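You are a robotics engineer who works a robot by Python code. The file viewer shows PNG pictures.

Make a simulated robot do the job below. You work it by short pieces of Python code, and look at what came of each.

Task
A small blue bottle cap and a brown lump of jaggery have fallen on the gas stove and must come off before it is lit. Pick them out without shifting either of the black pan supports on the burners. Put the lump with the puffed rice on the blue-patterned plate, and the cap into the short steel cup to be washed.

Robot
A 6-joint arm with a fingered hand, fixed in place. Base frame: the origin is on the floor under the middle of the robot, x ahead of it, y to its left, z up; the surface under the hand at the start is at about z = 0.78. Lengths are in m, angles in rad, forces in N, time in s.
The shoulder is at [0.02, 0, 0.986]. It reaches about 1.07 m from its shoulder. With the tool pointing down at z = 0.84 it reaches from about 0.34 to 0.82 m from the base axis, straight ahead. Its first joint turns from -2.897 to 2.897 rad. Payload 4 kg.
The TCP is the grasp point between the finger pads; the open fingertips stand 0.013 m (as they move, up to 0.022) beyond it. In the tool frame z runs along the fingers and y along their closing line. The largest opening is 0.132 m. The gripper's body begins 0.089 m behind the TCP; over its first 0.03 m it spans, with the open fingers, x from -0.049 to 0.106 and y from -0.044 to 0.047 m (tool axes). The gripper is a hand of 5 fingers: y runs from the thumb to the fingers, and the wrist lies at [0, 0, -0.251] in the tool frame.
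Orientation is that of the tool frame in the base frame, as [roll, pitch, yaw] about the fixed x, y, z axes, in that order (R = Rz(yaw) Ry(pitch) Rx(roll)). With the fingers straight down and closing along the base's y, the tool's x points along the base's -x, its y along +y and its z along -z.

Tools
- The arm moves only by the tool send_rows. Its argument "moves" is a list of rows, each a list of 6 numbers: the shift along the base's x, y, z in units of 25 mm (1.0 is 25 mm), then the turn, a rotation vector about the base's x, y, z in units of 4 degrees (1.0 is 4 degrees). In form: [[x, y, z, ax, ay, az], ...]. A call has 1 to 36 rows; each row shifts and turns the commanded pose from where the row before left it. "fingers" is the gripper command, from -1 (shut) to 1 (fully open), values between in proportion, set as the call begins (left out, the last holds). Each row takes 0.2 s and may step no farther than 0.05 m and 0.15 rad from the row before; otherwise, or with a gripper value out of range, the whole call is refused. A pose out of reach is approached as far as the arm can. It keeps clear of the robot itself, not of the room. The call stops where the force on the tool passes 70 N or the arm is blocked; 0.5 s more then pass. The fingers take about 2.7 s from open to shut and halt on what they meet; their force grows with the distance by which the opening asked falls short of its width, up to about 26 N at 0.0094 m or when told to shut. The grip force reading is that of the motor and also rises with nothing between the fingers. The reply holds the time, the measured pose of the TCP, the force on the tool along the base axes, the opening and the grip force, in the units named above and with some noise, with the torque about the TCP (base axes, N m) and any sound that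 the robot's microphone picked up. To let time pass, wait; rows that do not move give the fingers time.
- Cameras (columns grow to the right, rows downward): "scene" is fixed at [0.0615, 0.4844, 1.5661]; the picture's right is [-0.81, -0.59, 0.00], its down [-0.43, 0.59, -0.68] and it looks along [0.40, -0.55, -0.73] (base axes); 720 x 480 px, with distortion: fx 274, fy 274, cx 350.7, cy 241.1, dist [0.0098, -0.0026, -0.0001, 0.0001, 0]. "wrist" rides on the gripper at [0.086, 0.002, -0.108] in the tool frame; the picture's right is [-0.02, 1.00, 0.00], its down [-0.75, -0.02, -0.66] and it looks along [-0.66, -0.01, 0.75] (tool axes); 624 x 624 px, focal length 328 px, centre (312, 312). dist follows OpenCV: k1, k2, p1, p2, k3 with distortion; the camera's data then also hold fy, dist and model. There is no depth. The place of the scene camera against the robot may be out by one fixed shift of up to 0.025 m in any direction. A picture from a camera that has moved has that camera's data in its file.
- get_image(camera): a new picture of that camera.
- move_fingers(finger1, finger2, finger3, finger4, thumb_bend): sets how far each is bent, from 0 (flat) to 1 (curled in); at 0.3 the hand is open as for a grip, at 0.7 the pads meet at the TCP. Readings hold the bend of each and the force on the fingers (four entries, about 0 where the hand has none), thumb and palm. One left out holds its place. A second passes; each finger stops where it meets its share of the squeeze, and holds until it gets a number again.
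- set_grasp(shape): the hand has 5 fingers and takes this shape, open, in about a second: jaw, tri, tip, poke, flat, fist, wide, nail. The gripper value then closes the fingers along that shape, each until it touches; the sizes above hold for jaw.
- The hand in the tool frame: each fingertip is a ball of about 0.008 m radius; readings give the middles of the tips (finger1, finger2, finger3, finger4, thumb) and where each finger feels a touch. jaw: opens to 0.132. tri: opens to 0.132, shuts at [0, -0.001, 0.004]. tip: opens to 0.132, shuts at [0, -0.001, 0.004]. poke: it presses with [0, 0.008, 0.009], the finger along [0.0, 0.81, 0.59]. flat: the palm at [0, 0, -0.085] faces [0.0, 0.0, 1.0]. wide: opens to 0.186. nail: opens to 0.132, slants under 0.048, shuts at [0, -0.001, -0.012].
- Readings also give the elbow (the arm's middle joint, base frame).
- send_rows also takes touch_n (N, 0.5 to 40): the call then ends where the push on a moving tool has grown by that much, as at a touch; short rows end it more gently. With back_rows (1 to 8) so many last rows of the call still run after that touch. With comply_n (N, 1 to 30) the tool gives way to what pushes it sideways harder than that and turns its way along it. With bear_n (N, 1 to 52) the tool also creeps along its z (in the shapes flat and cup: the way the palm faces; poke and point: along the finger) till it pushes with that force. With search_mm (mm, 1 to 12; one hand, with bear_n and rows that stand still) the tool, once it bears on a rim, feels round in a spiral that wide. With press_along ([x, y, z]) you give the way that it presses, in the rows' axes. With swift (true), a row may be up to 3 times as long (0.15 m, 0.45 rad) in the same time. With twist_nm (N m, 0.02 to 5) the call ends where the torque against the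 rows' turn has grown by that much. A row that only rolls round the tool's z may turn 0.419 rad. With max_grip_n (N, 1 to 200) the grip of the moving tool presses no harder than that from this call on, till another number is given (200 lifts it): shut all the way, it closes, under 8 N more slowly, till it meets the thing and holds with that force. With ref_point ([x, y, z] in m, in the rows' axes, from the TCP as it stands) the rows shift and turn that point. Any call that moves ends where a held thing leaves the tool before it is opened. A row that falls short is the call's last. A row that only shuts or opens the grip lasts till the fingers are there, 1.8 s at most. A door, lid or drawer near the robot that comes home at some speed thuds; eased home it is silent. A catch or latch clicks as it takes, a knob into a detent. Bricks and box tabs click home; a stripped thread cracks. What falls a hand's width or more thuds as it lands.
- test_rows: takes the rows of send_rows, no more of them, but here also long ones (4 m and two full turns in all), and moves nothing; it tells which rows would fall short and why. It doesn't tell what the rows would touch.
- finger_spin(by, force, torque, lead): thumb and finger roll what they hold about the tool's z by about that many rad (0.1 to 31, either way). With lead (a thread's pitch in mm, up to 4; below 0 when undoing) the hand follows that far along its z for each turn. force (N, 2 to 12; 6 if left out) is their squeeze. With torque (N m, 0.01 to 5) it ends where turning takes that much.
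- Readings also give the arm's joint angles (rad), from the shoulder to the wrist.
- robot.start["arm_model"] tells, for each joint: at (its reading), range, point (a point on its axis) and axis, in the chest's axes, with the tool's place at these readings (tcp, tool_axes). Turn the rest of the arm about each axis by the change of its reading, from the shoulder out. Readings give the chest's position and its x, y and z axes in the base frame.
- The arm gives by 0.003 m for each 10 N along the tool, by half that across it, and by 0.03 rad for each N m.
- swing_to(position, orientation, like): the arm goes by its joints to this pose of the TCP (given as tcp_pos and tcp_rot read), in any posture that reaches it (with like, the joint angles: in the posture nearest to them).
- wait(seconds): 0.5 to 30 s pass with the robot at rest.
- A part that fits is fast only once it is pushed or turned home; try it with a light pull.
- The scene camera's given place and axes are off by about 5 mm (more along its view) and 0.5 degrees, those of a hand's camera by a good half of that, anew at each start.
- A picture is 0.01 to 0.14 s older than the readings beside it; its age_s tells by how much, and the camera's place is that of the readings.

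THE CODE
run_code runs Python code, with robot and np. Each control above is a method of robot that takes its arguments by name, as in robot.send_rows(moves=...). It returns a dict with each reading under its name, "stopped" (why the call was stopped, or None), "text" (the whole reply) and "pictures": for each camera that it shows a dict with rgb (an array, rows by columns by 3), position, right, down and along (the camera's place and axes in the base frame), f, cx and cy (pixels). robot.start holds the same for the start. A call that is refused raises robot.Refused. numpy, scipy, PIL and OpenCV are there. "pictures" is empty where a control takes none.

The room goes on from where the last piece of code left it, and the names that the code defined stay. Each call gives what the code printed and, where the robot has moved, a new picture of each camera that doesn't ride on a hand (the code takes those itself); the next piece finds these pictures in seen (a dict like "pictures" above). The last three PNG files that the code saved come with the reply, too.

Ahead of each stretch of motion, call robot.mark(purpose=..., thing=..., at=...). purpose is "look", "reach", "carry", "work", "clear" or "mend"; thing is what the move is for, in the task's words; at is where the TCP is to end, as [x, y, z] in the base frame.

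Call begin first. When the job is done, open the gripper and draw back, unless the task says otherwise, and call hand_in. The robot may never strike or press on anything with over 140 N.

Request:
begin()

```text
The code runs in /workdir/runs/start0.
t: 0.0
tcp_pos: [0.3754, 0.2716, 1.2457]
tcp_rot: [3.141, 0.0, -3.141]
contact_force: [0.4, 0.0, -0.8]
moment: [-0.01, -0.02, 0.0]
finger_gap: 0.1319
gripper_force: 0.1
shape: jaw
bend: [0.3, 0.3, 0.3, 0.3, 0.3]
finger forces: [0.0, 0.1, 0.0, 0.0, 0.1, 0.0]
fingertips: [[0.0352, 0.0741, 0.0043], [0.0122, 0.0738, 0.0048], [-0.0121, 0.0742, 0.0052], [-0.0353, 0.074, 0.0049], [0.0001, -0.075, 0.0032]]
joint angles: [-0.653, 0.117, 0.0, 1.388, 0.002, 1.637, -0.918]
elbow: [0.0952, 0.0562, 1.432]
chest position: [0.0003, -0.0004, 0.9856]
chest axes: [[1.0, 0.0, 0.0], [0.0, 1.0, 0.0], [0.0, 0.0, 1.0]]
at 0 s; pictures: scene
```

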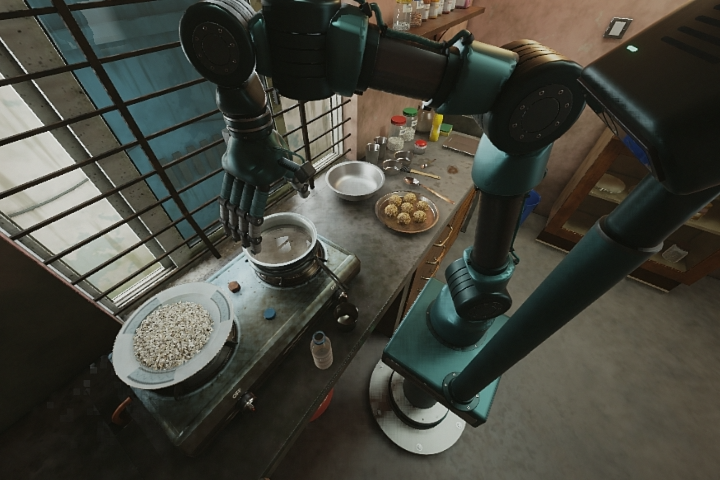

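```python
from PIL import Image
import cv2, json
print(robot.start.keys())
print(robot.start['arm_model'])
s=robot.get_image(camera='scene'); w=robot.get_image(camera='wrist')
print(s.keys())
S=s['pictures']['scene']; W=w['pictures']['wrist']
print({k:v for k,v in S.items() if k!='rgb'}); print({k:v for k,v in W.items() if k!='rgb'})
Image.fromarray(W['rgb']).resize((1248,1248),Image.LANCZOS).save('w.png')
Image.fromarray(S['rgb']).crop((100,180,380,460)).resize((1120,1120),Image.LANCZOS).save('a.png')
Image.fromarray(S['rgb']).crop((300,80,500,250)).resize((1200,1020),Image.LANCZOS).save('b.png')
```

```text
dict_keys(['stopped', 'text', 't', 'tcp_pos', 'tcp_rot', 'contact_force', 'moment', 'finger_gap', 'gripper_force', 'shape', 'bend', 'finger forces', 'fingertips', 'joint angles', 'elbow', 'chest position', 'chest axes', 'pictures', 'arm_model'])
{'at': [-0.65363, 0.11606, 0.0, 1.38771, 0.00157, 1.63764, -0.91892], 'range': [[-2.86234, 2.86234], [-1.46608, 2.05949], [0.0, 0.0], [0.03491, 2.56563], [-1.46608, 1.46608], [-2.00713, 2.00713], [-3.00197, 3.00197]], 'point': [[0.02, 0.0, -0.1761], [0.02, 0.0, 0.0], [0.0325, 0.0096, 0.1355], [0.0936, 0.0564, 0.447], [0.3079, 0.2205, 0.5055], [0.3746, 0.2714, 0.5112], [0.3746, 0.2714, 0.4412]], 'axis': [[0.0, 0.0, -1.0], [-0.608, 0.7939, 0.0], [0.0, 0.0, 0.0], [-0.608, 0.7939, 0.0], [0.0532, 0.0407, -0.9978], [-0.6068, 0.7949, 0.0001], [0.0001, 0.0002, -1.0]], 'slides': [False, False, False, False, False, False, False], 'tcp': [0.3746, 0.2715, 0.2598], 'tool_axes': [[-1.0, -0.0001, -0.0001], [-0.0001, 1.0, 0.0002], [0.0001, 0.0002, -1.0]]}
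dict_keys(['stopped', 'text', 'taken', 'pictures'])
{'position': array([0.0615, 0.4844, 1.5661]), 'right': array([-0.8062, -0.5917,  0.    ]), 'down': array([-0.4344,  0.5919, -0.6789]), 'along': array([ 0.4017, -0.5473, -0.7342]), 'f': 274.0, 'cx': 350.7, 'cy': 241.1, 'fy': 274.0, 'dist': array([ 0.0098, -0.0026, -0.0001,  0.0001,  0.    ]), 'model': 'radial', 'age_s': 0.064}
{'position': array([0.2888, 0.2737, 1.3537]), 'right': array([ 2.000e-02,  9.998e-01, -6.000e-04]), 'down': array([ 0.7516, -0.0146,  0.6595]), 'along': array([ 0.6594, -0.0137, -0.7516]), 'f': 327.6, 'cx': 312.0, 'cy': 312.0, 'age_s': 0.017}
at 0 s; pictures: w.png, a.png, b.png
```

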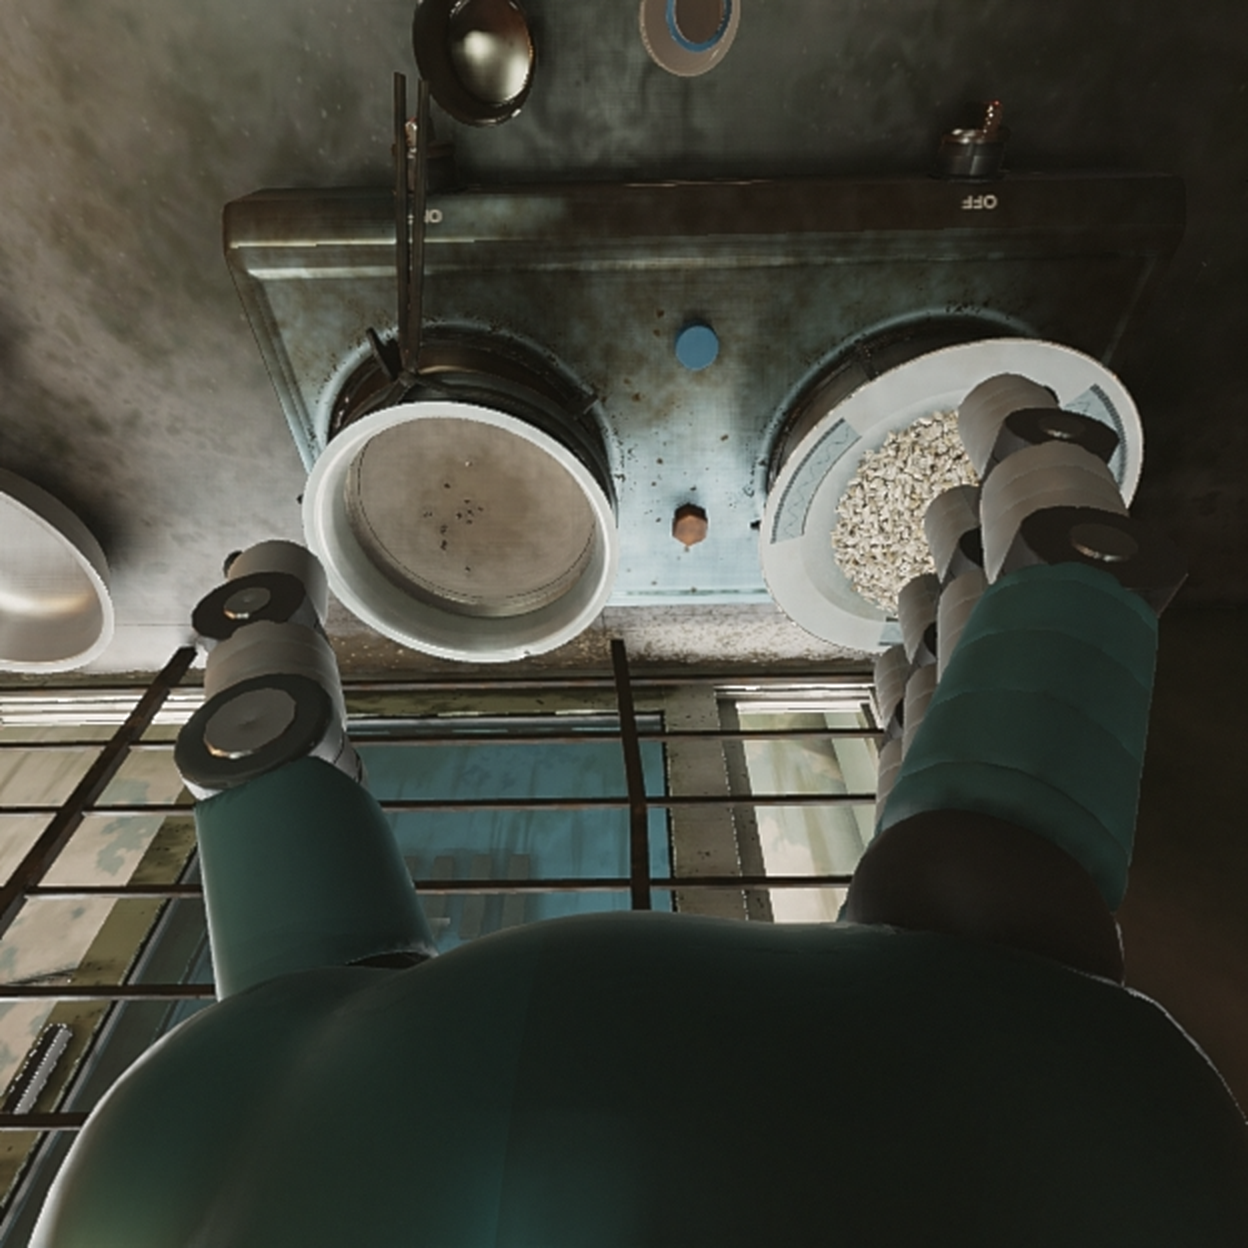

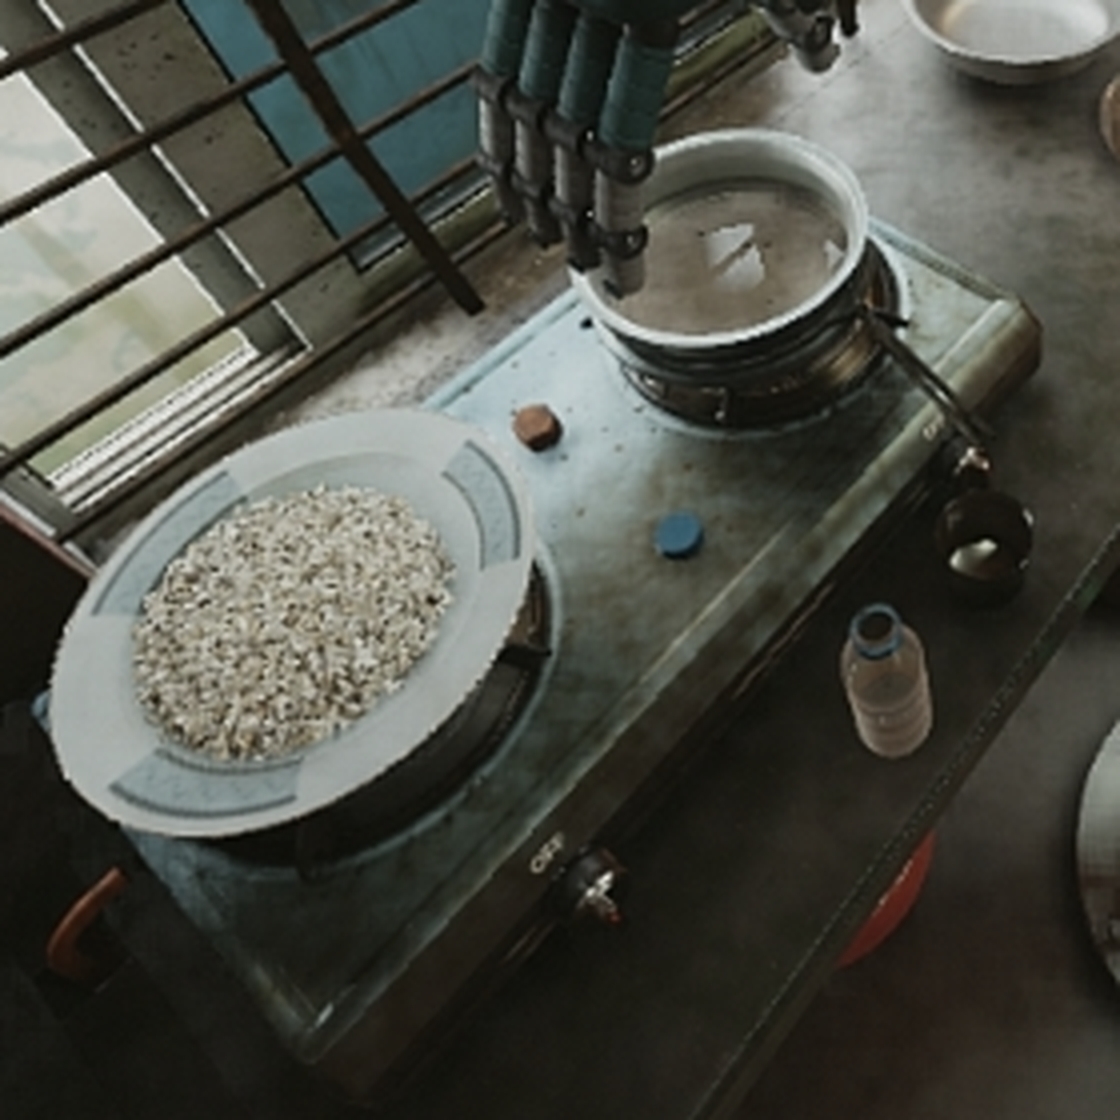

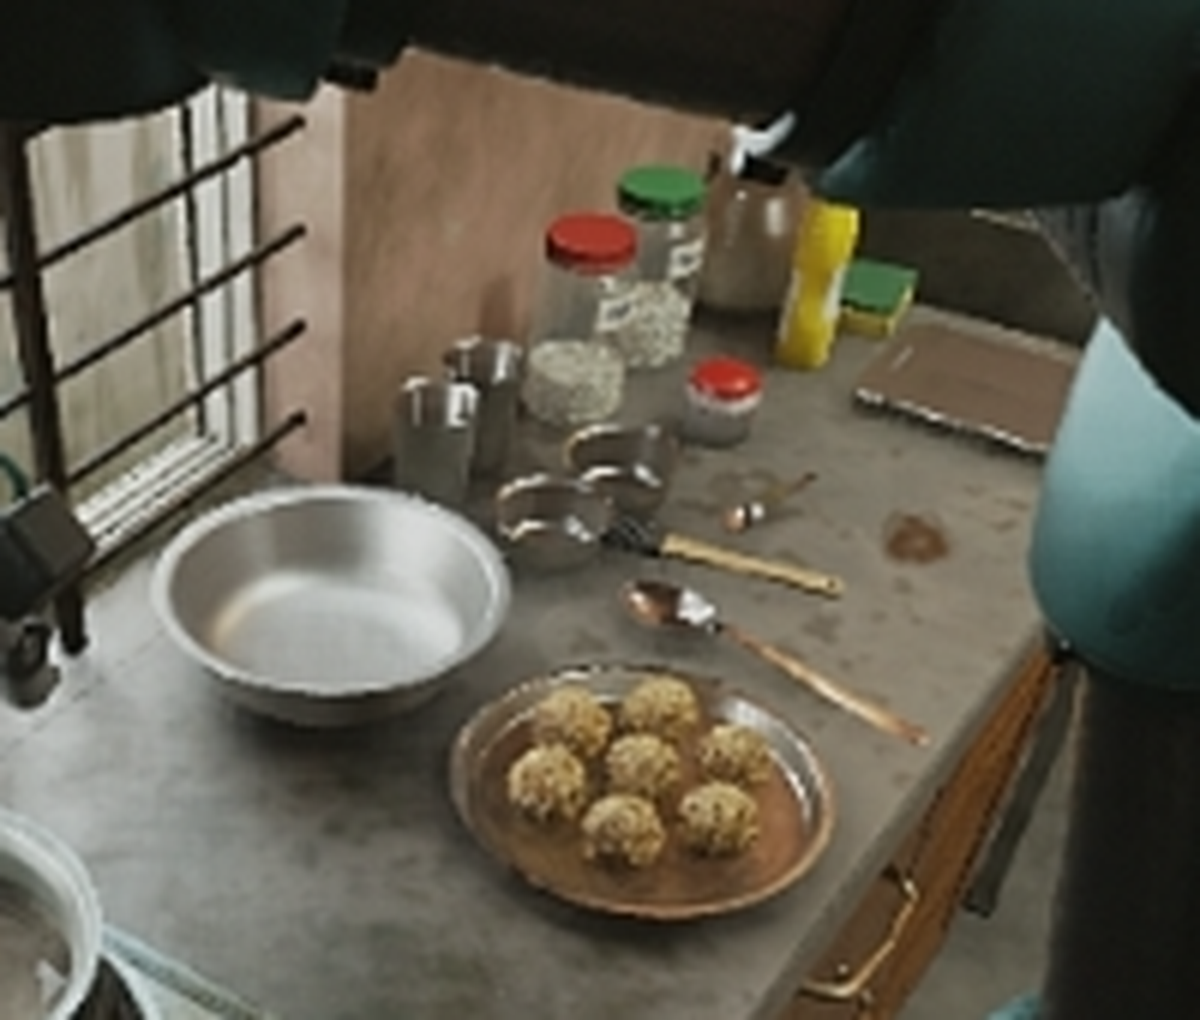

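```python
def ray(P,u,v):
    x=(u-P['cx'])/P['f']; y=(v-P['cy'])/P.get('fy',P['f'])
    if 'dist' in P:
        K=np.array([[P['f'],0,P['cx']],[0,P['fy'],P['cy']],[0,0,1]])
        x,y=cv2.undistortPoints(np.array([[[u,v]]],float),K,np.array(P['dist'],float))[0,0]
    d=x*np.array(P['right'])+y*np.array(P['down'])+np.array(P['along'])
    return np.array(P['position']),d/np.linalg.norm(d)
def tri(*rs):
    A=np.zeros((3,3));b=np.zeros(3)
    for o,d in rs:
        M=np.eye(3)-np.outer(d,d);A+=M;b+=M@o
    p=np.linalg.solve(A,b)
    return p.round(4),[round(float(np.linalg.norm(np.cross(p-o,d))),4) for o,d in rs]
def onz(P,u,v,z):
    o,d=ray(P,u,v);return o+d*(z-o[2])/d[2]
def proj(P,p):
    q=np.array(p)-P['position'];x=q@P['right']/(q@P['along']);y=q@P['down']/(q@P['along'])
    if 'dist' in P:
        k=P['dist'];r2=x*x+y*y;f=1+k[0]*r2+k[1]*r2*r2;x*=f;y*=f
    return np.array([P['cx']+P['f']*x,P['cy']+P['f']*y])
def crop(P,box,sc,name,gam=1.0,grid=10):
    from PIL import ImageDraw
    a=(255*(P['rgb']/255.)**gam).astype(np.uint8)
    im=Image.fromarray(a).crop(box).resize(((box[2]-box[0])*sc,(box[3]-box[1])*sc),Image.BICUBIC)
    d=ImageDraw.Draw(im)
    for x in range((box[0]//grid+1)*grid,box[2],grid):
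        X=(x-box[0]+.5)*sc;d.line([X,0,X,8],fill='yellow');d.text((X+2,8),str(x),fill='yellow')
    for y in range((box[1]//grid+1)*grid,box[3],grid):
        Y=(y-box[1]+.5)*sc;d.line([0,Y,8,Y],fill='yellow');d.text((10,Y-4),str(y),fill='yellow')
    im.save(name)
print('cap',tri(ray(S,269.5,313),ray(W,348,173)))
print('lump',tri(ray(S,233.7,286),ray(W,344.5,262)))
print('OFF',tri(ray(S,236.5,393),ray(W,489.5,100.5)))
print('bottle',tri(ray(S,318.5,337),ray(W,349,5)))
print('cup',tri(ray(S,345.8,313),ray(W,237,22)))
crop(S,(290,270,380,380),11,'a.png',0.55)
crop(W,(180,0,390,110),6,'b.png',0.6)
crop(W,(290,140,410,300),8,'w.png',0.9)
```

```text
cap (array([0.4458, 0.3221, 0.893 ]), [0.0045, 0.0045])
lump (array([0.5939, 0.3241, 0.8892]), [0.0064, 0.0064])
OFF (array([0.3688, 0.4978, 0.8698]), [0.0048, 0.0048])
bottle (array([0.2784, 0.3096, 0.9478]), [0.0033, 0.0033])
cup (array([0.2869, 0.1949, 0.8804]), [0.0032, 0.0032])
at 0 s; pictures: a.png, b.png, w.png
```

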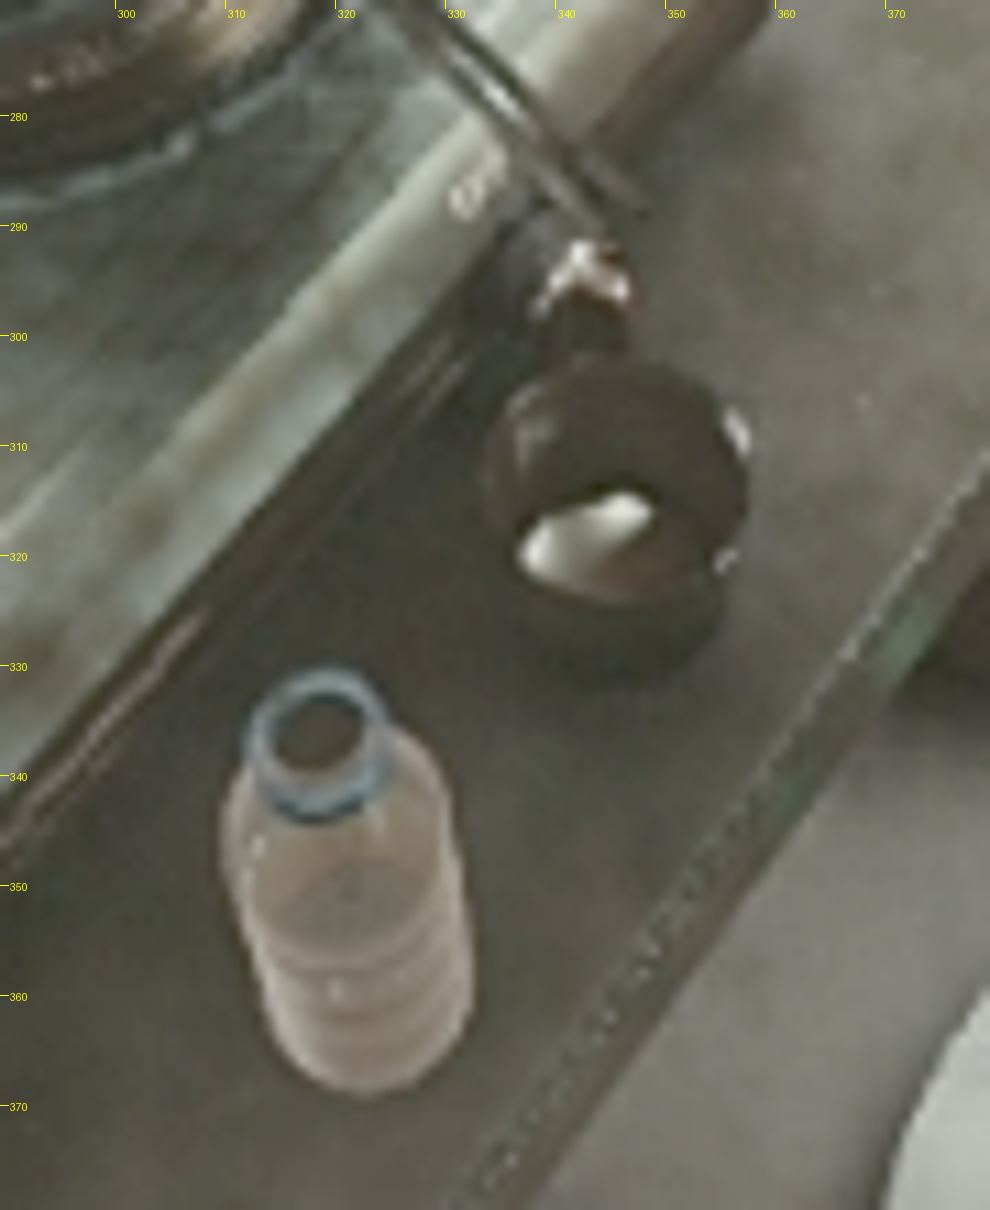

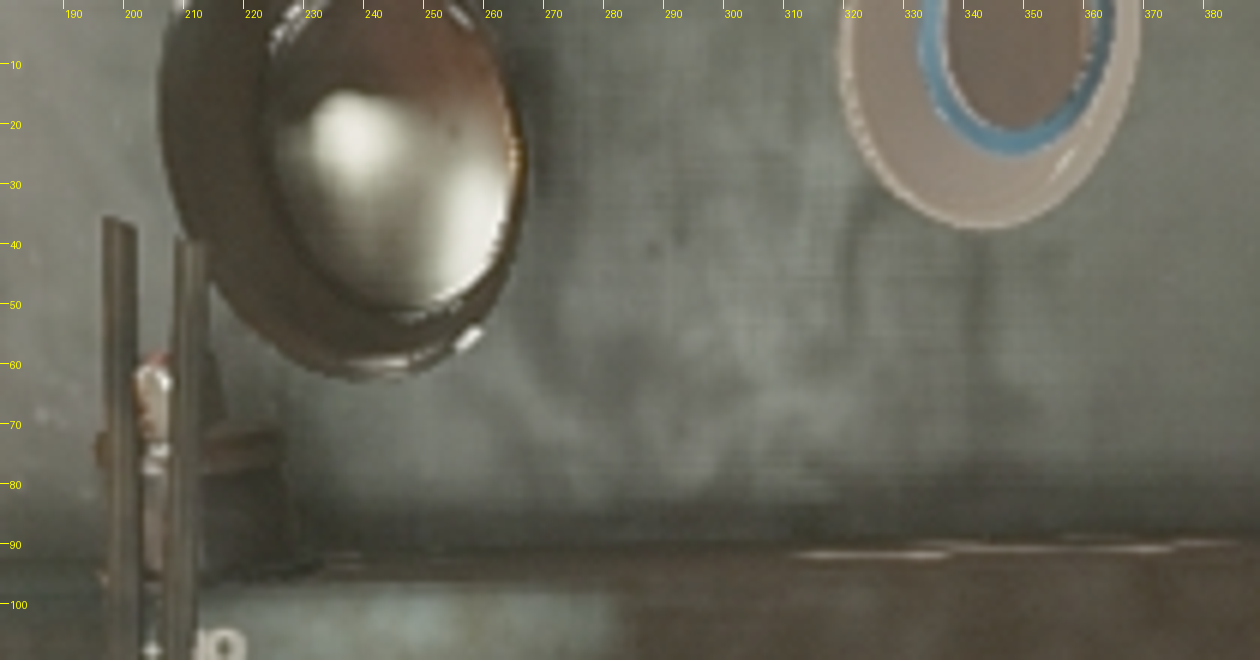

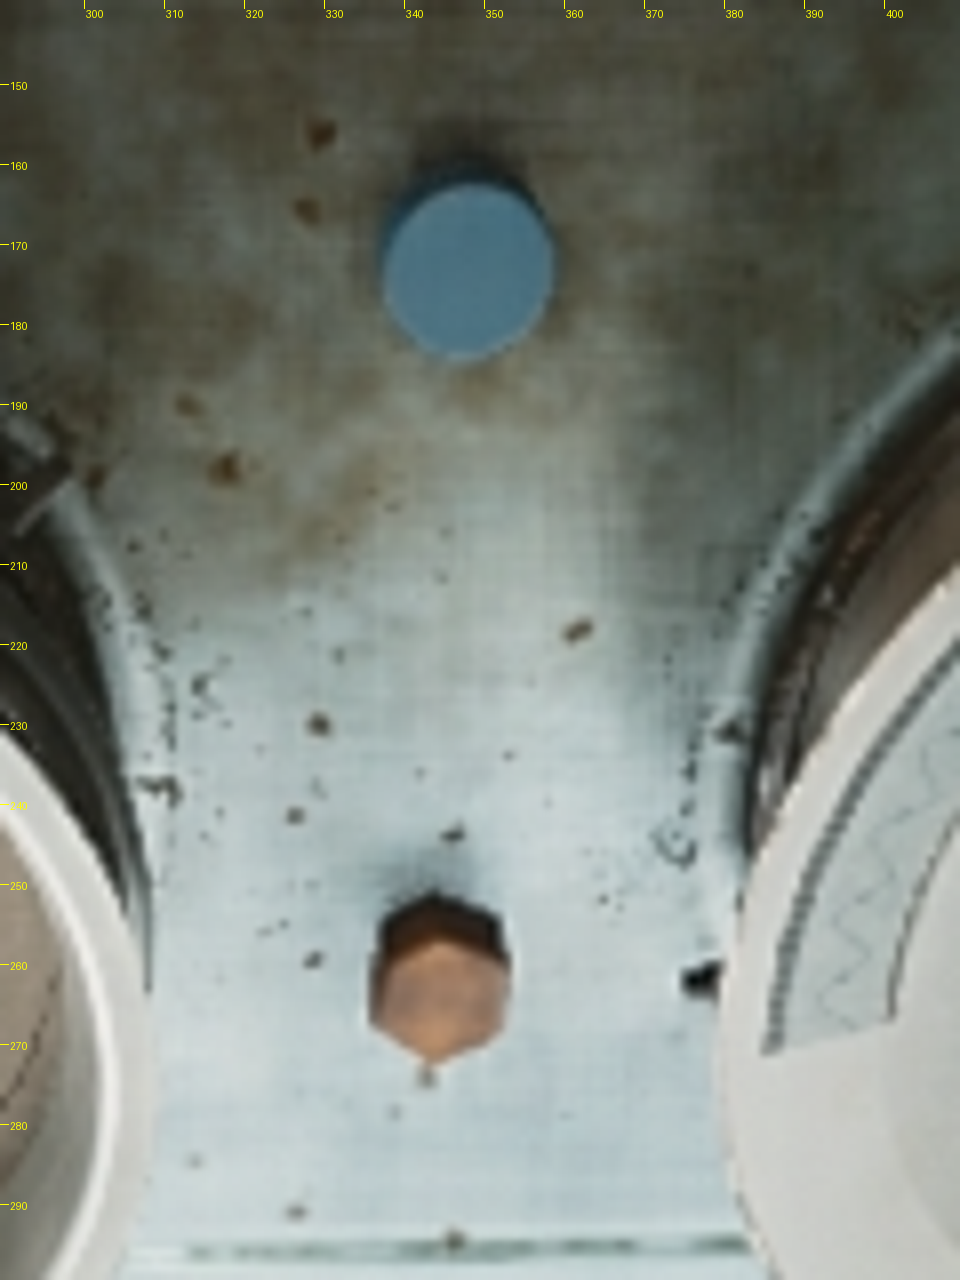

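```python
from scipy.spatial.transform import Rotation as Rot
from scipy.optimize import least_squares
st=robot.start
R0=Rot.from_euler('xyz',st['tcp_rot']).as_matrix()
for t in st['fingertips']:
    p=np.array(st['tcp_pos'])+R0@np.array(t); print(p.round(3),proj(S,p).round(1))
crop(S,(210,160,330,300),9,'a.png',0.7)
crop(S,(105,270,255,410),8,'b.png',0.8)
crop(W,(130,140,590,350),3,'w.png',0.8,20)
```

```text
[0.34  0.346 1.241] [258.9 252.2]
[0.363 0.345 1.241] [249.4 245.8]
[0.387 0.346 1.241] [239.4 239.5]
[0.411 0.346 1.241] [230.4 233.3]
[0.375 0.197 1.242] [307.2 195.4]
at 0 s; pictures: a.png, b.png, w.png
```

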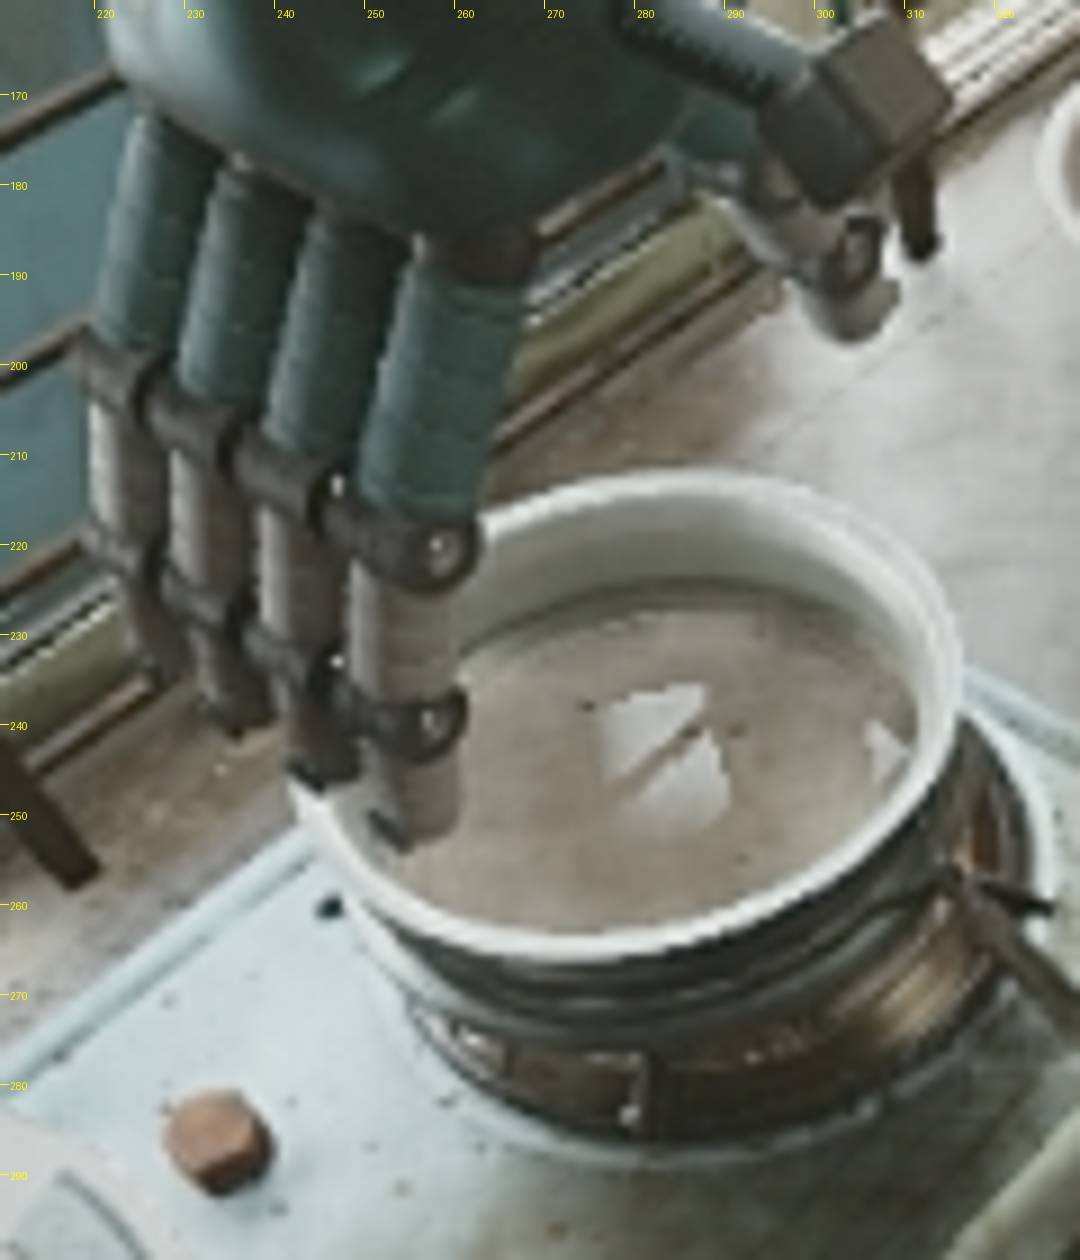

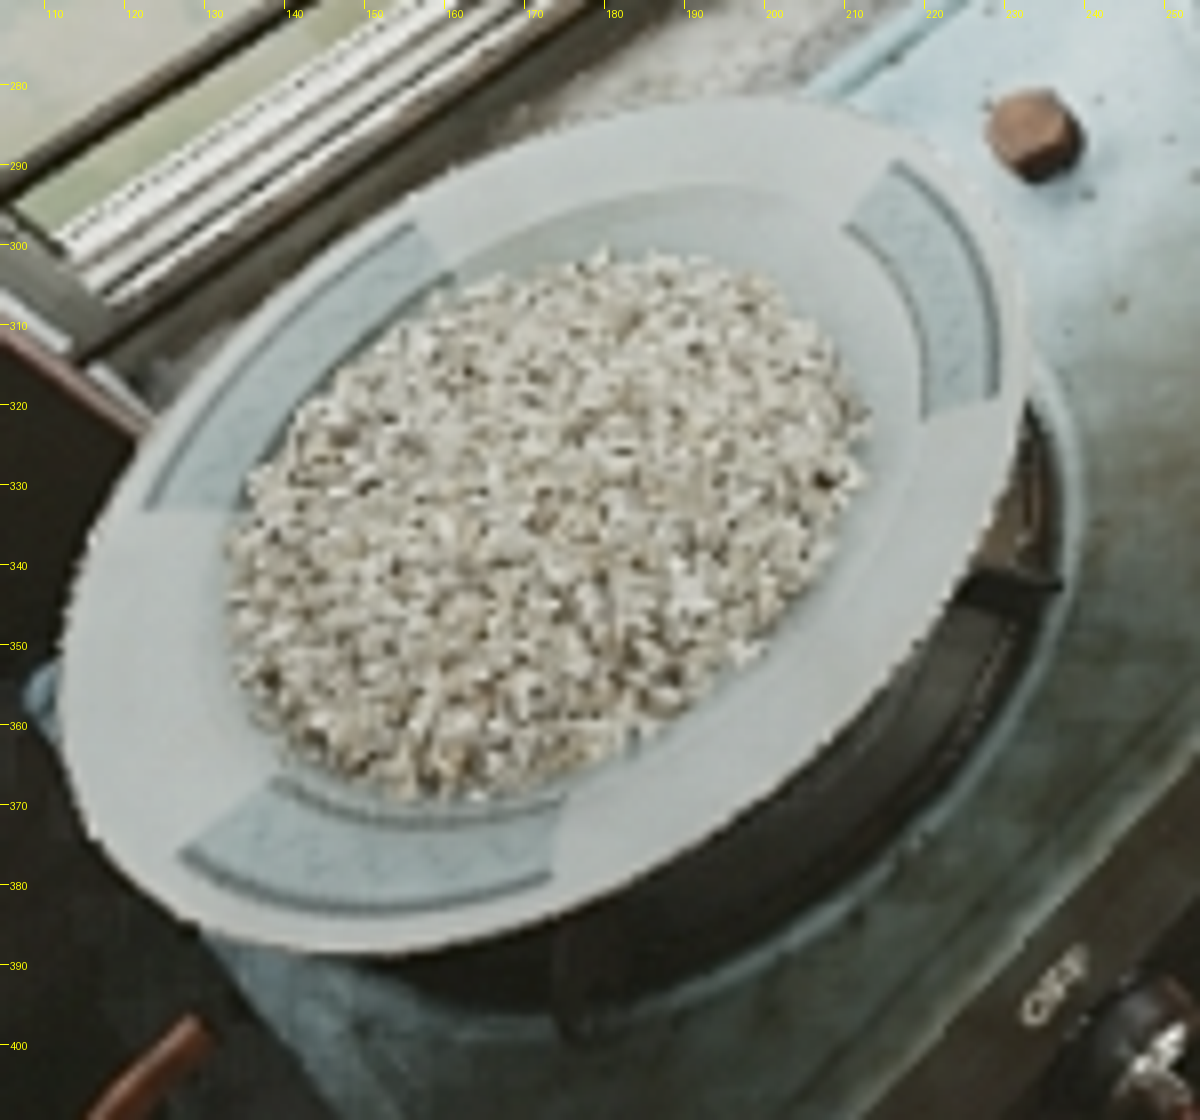

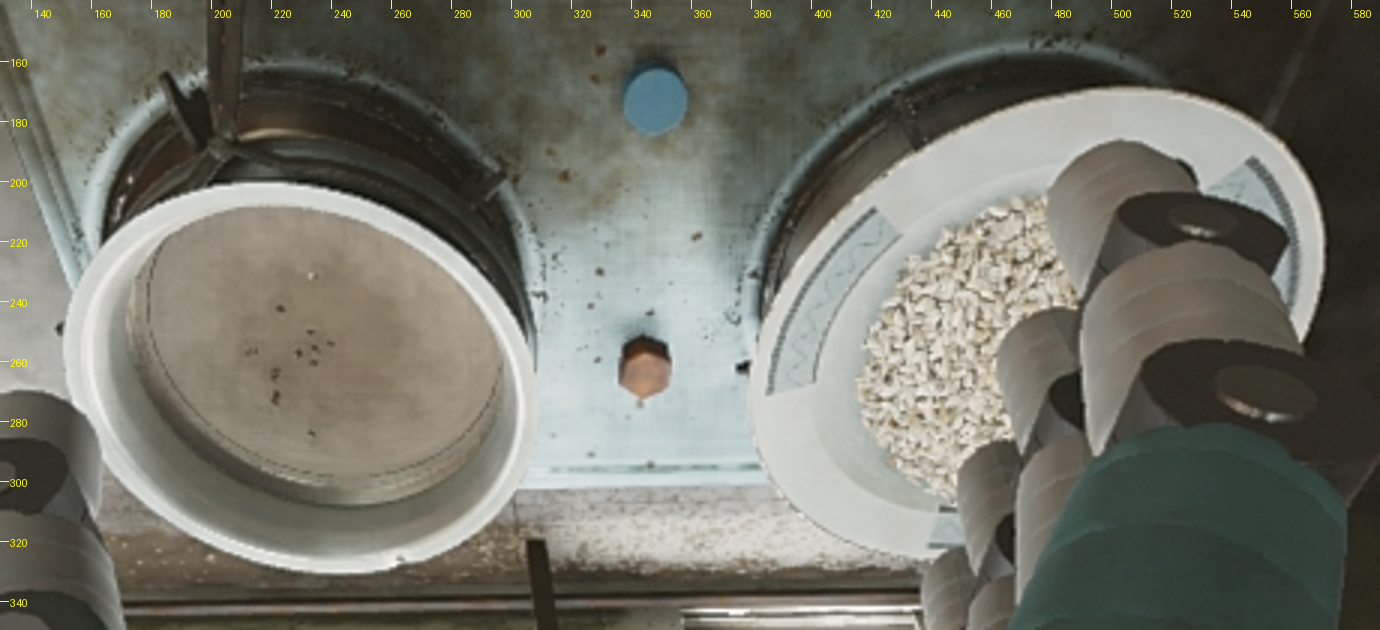

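```python
cor={'cap':((269.5,312.8),(348.1,173.4)),'lump':((233.3,284.8),(344.5,264.3)),
'p1':((216.5,289.7),(386,270.5)),'p2':((210.3,297.8),(401,266.7)),'p3':((229,319),(421,208.7)),'p4':((220,321.5),(429.5,217.5)),
'p5':((173.2,379),(547,192)),'p6':((156,297.5),(440,321)),'p7':((161,303.5),(442.5,309)),'OFF':((236.3,392.7),(489.5,100.5)),
'st1':((244.5,307),(361.7,218)),'st2':((254.2,291.5),(329.3,230)),'st3':((271.5,296),(317.7,198))}
tips=[(np.array([0.3402,0.3457,1.2414]),(255.3,248.3)),(np.array([0.3753,0.1966,1.2425]),(303.3,192))]
def Sadj(x):
    P=dict(S);P['position']=S['position']+x[:3];Q=Rot.from_rotvec(x[3:6]).as_matrix()
    for k in('right','down','along'):P[k]=Q@S[k]
    return P
def res(x):
    P=Sadj(x);r=[]
    for a,b in cor.values():
        (o1,d1),(o2,d2)=ray(P,*a),ray(W,*b);n=np.cross(d1,d2);r.append((o1-o2)@n/np.linalg.norm(n)/0.002)
    for p,uv in tips:r+=list((proj(P,p)-uv)/0.8)
    return r+list(x[:3]/0.012)+list(x[3:]/0.006)
sol=least_squares(res,np.zeros(6));print(sol.x.round(4),np.round(sol.fun,1));S2=Sadj(sol.x)
for k,(a,b) in cor.items():print(k,tri(ray(S2,*a),ray(W,*b)))
def fitcirc(obs,x0):
    def r(x):
        o=[]
        for P,pts in obs:
            for u,v in pts:
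                p=onz(P,u,v,x[2]);o.append(np.hypot(*(p[:2]-x[:2]))-x[3])
        return o
    s=least_squares(r,x0);return s.x.round(4),np.abs(s.fun).max().round(4)
potW=[(151,255),(225,200),(308.5,275),(245,330),(180,210),(280,218),(290,315),(180,308)]
potS=[(286,211.5),(316.5,235),(274,266.3),(241.3,246),(305,217),(305,256),(255,262.5)]
print('pot',fitcirc([(W,potW),(S2,potS)],[.55,.17,.95,.1]))
plW=[(380,268),(503,168.5),(571,222),(430,324),(420,200),(550,180),(390,235),(395,308)]
plS=[(198,281.2),(233,311),(150,389),(112,355),(156,292),(200,366),(224,343),(124,325),(122,379)]
print('plate',fitcirc([(W,plW),(S2,plS)],[.55,.5,.95,.12]))
cupW=[(206,15),(215,47),(240,62.5),(260,54),(267.5,27),(262,2)]
cupS=[(333.6,314),(345,302),(357.6,313),(345,324.7),(337,305),(354.5,321.5),(354,305)]
print('cup',fitcirc([(W,cupW),(S2,cupS)],[.29,.19,.86,.035]))
print('bottle',tri(ray(S2,318.5,336.5),ray(W,349,3)))
print('handle',tri(ray(S2,348,288.5),ray(W,199,36)))
```

```text
[-0.0061  0.0014 -0.0018 -0.0013  0.0071 -0.0021] [-0.8  0.1  0.1 -0.2 -0.2  0.3 -0.1  0.1  0.3  0.   0.8  0.2  0.3 -0.6
 -0.3  0.4  0.  -0.5  0.1 -0.1 -0.2  1.2 -0.3]
cap (array([0.4473, 0.3208, 0.8759]), [0.0008, 0.0008])
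lump (array([0.5962, 0.3225, 0.8817]), [0.0001, 0.0001])
p1 (array([0.5592, 0.3754, 0.9567]), [0.0001, 0.0001])
p2 (array([0.5574, 0.3982, 0.9497]), [0.0002, 0.0002])
p3 (array([0.4663, 0.4076, 0.9562]), [0.0002, 0.0002])
p4 (array([0.4817, 0.4234, 0.9503]), [0.0003, 0.0003])
p5 (array([0.4484, 0.5578, 0.9554]), [0.0001, 0.0001])
p6 (array([0.6632, 0.4786, 0.9545]), [0.0001, 0.0001])
p7 (array([0.6434, 0.4802, 0.9472]), [0.0003, 0.0003])
OFF (array([0.3667, 0.5001, 0.8576]), [0.0, 0.0])
st1 (array([0.5201, 0.3475, 0.8681]), [0.0008, 0.0008])
st2 (array([0.5415, 0.2966, 0.8637]), [0.0002, 0.0002])
st3 (array([0.4862, 0.2782, 0.8681]), [0.0003, 0.0003])
pot (array([0.5506, 0.1566, 0.9746, 0.1088]), np.float64(0.004))
plate (array([0.5444, 0.4918, 0.9601, 0.1262]), np.float64(0.0044))
cup (array([0.2867, 0.1867, 0.8498, 0.0354]), np.float64(0.0015))
bottle (array([0.2744, 0.3082, 0.9342]), [0.0, 0.0])
handle (array([0.2947, 0.1642, 0.9414]), [0.0003, 0.0003])
at 0 s; pictures: none, as the robot has not moved
```

```python
print('bar bottom',tri(ray(S2,218.5,257),ray(W,308.5,320)))
print('handle root',tri(ray(S2,315.5,257.5),ray(W,203,189)))
print('rod2',tri(ray(S2,345,291.5),ray(W,211,39)))
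print('prong pot',tri(ray(S2,279.5,283),ray(W,298,198)))
print('prong plate',onz(W,375,262,0.875), onz(S2,237,342.5,0.87))
print('far cups',onz(S2,392,167,0.81),onz(S2,404,158,0.81),onz(S2,372,150,0.87))
print('stove back',onz(W,345,301,0.865),'sill',onz(W,345,335,0.78))
def Rtool(phi,lean=0,leandir=0):
    p=np.radians(phi);y=np.array([np.cos(p),np.sin(p),0]);z=np.array([0,0,-1.]);R=np.c_[np.cross(y,z),y,z]
    a=np.radians(leandir);ax=np.array([-np.sin(a),np.cos(a),0])
    return Rot.from_rotvec(ax*np.radians(lean)).as_matrix()@R
cur=[np.array(st['tcp_pos']),Rtool(90)]
def rows_from(poses,c=None):
    p,R=c or cur;out=[]
    for q,Q in poses:
        out.append([float(v) for v in np.r_[(q-p)/0.025,np.degrees(Rot.from_matrix(Q@R.T).as_rotvec())/4]]);p,R=q,Q
    return out
def line(p1,R1,n,c=None,ease=True):
    p0,R0=c or cur;rv=Rot.from_matrix(R1@R0.T).as_rotvec();o=[]
    w=np.ones(n)
    if ease and n>=4: w[0]=w[-1]=0.5
    for s in np.cumsum(w)/w.sum(): o.append((p0+s*(np.array(p1)-p0),Rot.from_rotvec(rv*s).as_matrix()@R0))
    return o
ps=line([0.596,0.3225,1.06],Rtool(-10),14)
print(robot.test_rows(moves=rows_from(ps+[(np.array([0.596,0.3225,0.885]),Rtool(-10))]))['text'])
```

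```text
bar bottom (array([0.8145, 0.2546, 0.7842]), [0.0008, 0.0008])
handle root (array([0.4482, 0.1245, 0.9204]), [0.0018, 0.0018])
rod2 (array([0.2972, 0.1742, 0.9371]), [0.0003, 0.0003])
prong pot (array([0.4647, 0.2519, 0.9222]), [0.0015, 0.0015])
prong plate [0.59686138 0.37523762 0.875     ] [0.45421236 0.42509994 0.87      ]
far cups [ 0.59074151 -0.60348721  0.81      ] [ 0.58357462 -0.71377844  0.81      ] [ 0.70492975 -0.58941879  0.87      ]
stove back [0.69058101 0.32896272 0.865     ] sill [0.86967705 0.34363746 0.78      ]
every row is in reach
fingertips at the last pose, as now bent (base frame): [[0.675, 0.344, 0.88], [0.671, 0.321, 0.88], [0.666, 0.298, 0.88], [0.662, 0.275, 0.88], [0.521, 0.335, 0.882]]
at 0 s; pictures: scene
```

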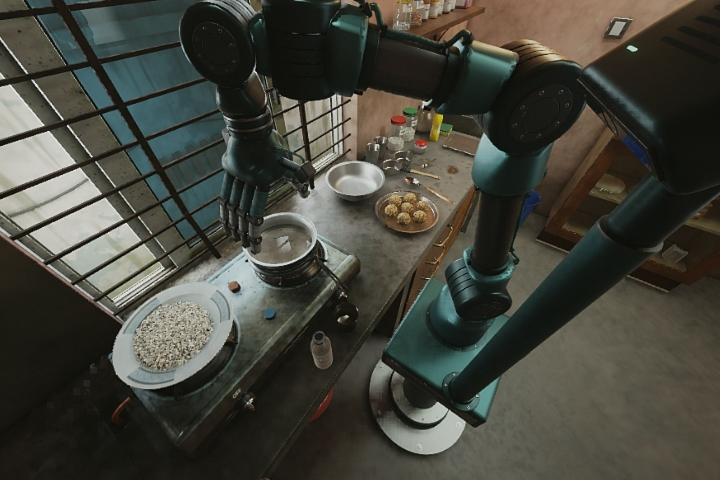

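```python
def go(poses,**kw):
    global cur,last
    r=robot.send_rows(moves=rows_from(poses),**kw);last=r
    if r['stopped']: cur=[np.array(r['tcp_pos']),Rot.from_euler('xyz',r['tcp_rot']).as_matrix()]
    else: cur=[np.array(poses[-1][0]),poses[-1][1]]
    print(r['text']);return r
def gap(g):return g/0.132*2-1
def wr():return robot.get_image(camera='wrist')['pictures']['wrist']
robot.mark(purpose='reach',thing='lump of jaggery',at=[0.596,0.3225,0.886])
ps=line([0.596,0.321,1.03],Rtool(-10),15)
r=go(ps,fingers=gap(0.054))
W1=wr();r1=r
print({k:v for k,v in W1.items() if k!='rgb'})
crop(W1,(0,0,624,624),2,'w.png',0.8,50)
```

```text
t: 3.5
tcp_pos: [0.5946, 0.3209, 1.0293]
tcp_rot: [3.14, 0.003, 1.398]
contact_force: [-0.4, -0.4, 0.1]
moment: [0.01, 0.04, 0.0]
finger_gap: 0.0541
gripper_force: 0.0
shape: jaw
bend: [0.54, 0.54, 0.54, 0.54, 0.53]
finger forces: [0.0, 0.1, 0.1, 0.1, 0.0, 0.0]
fingertips: [[0.0346, 0.0351, 0.0047], [0.0122, 0.035, 0.0049], [-0.0117, 0.0347, 0.0055], [-0.0344, 0.0356, 0.005], [0.0002, -0.0385, 0.0025]]
joint angles: [-0.511, 0.635, 0.0, 1.178, 0.016, 1.332, 0.67]
elbow: [0.2849, 0.1476, 1.3273]
joints allow a turn about the tool's z of: [2.269, -3.665]
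chest position: [0.0003, -0.0005, 0.9856]
chest axes: [[1.0, -0.0001, 0.0], [0.0001, 1.0, 0.0001], [0.0, -0.0001, 1.0]]
{'position': array([0.6101, 0.406 , 1.137 ]), 'right': array([ 9.816e-01, -1.910e-01, -6.000e-04]), 'down': array([-0.1428, -0.7357,  0.6621]), 'along': array([-0.1269, -0.6497, -0.7494]), 'f': 327.6, 'cx': 312.0, 'cy': 312.0, 'age_s': 0.025}
at 3 s; pictures: scene, w.png
```

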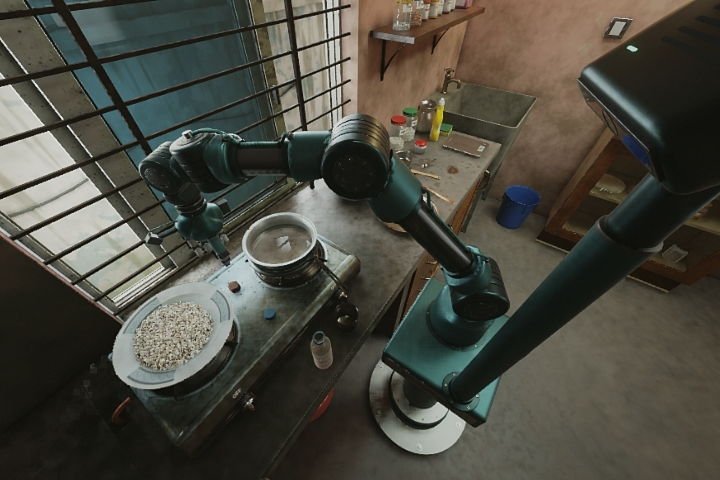

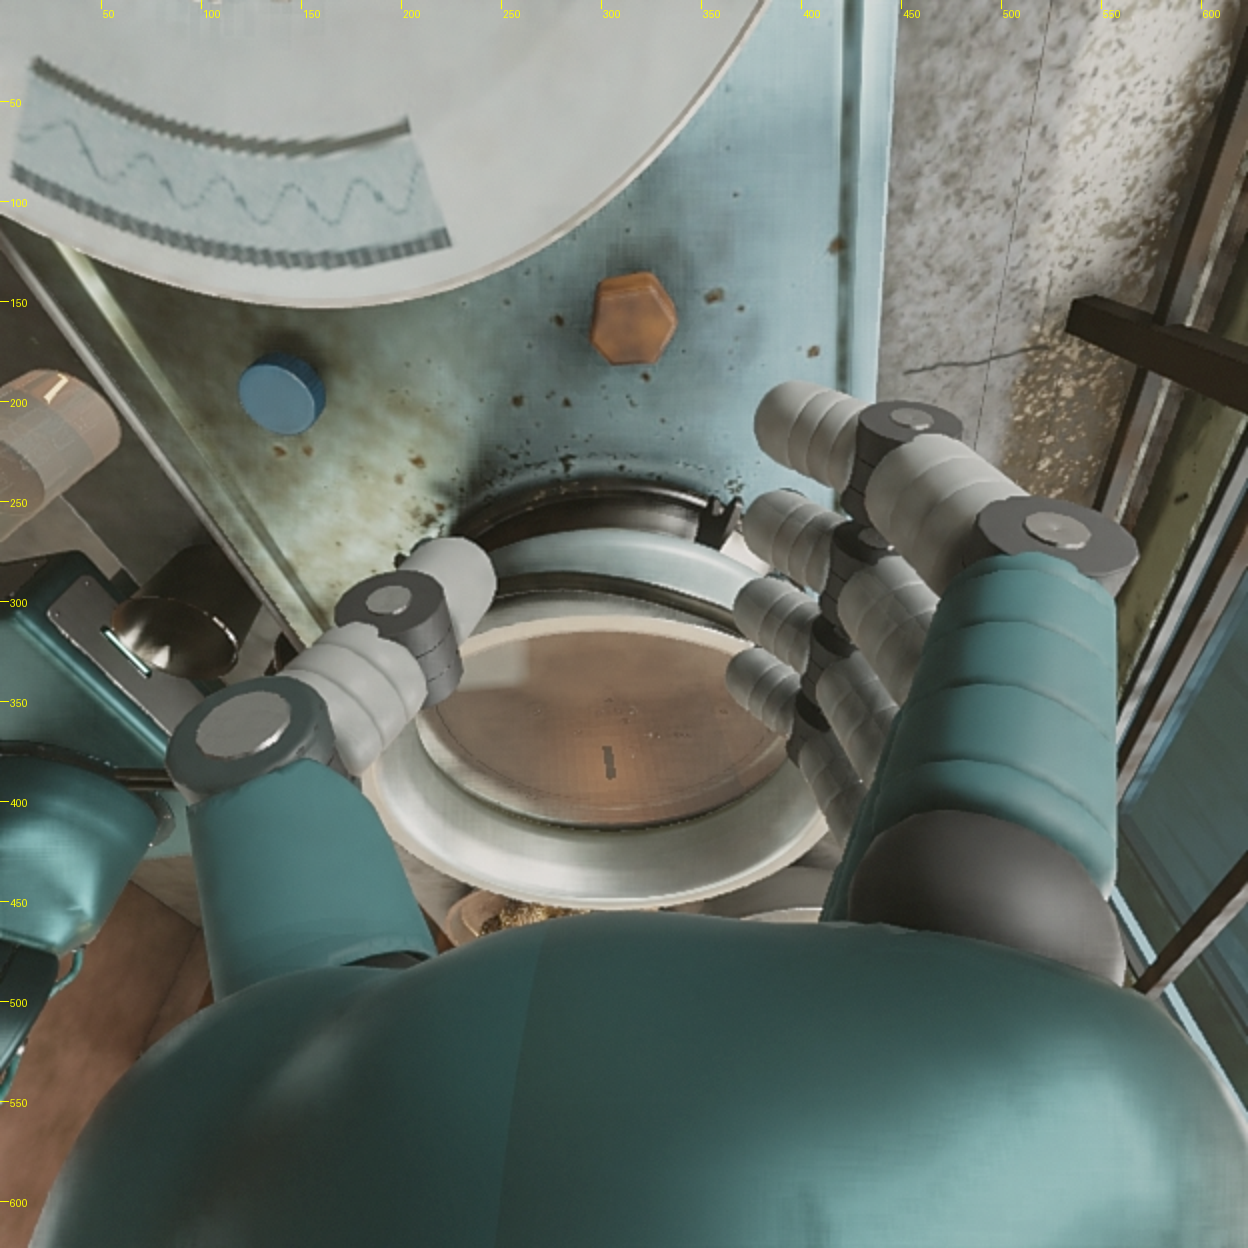

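```python
crop(W1,(260,100,420,220),7,'a.png',0.9)
crop(W1,(90,150,250,270),7,'b.png',0.8)
crop(W1,(0,250,170,420),7,'w.png',0.6)
```

```text
at 3 s; pictures: a.png, b.png, w.png
```

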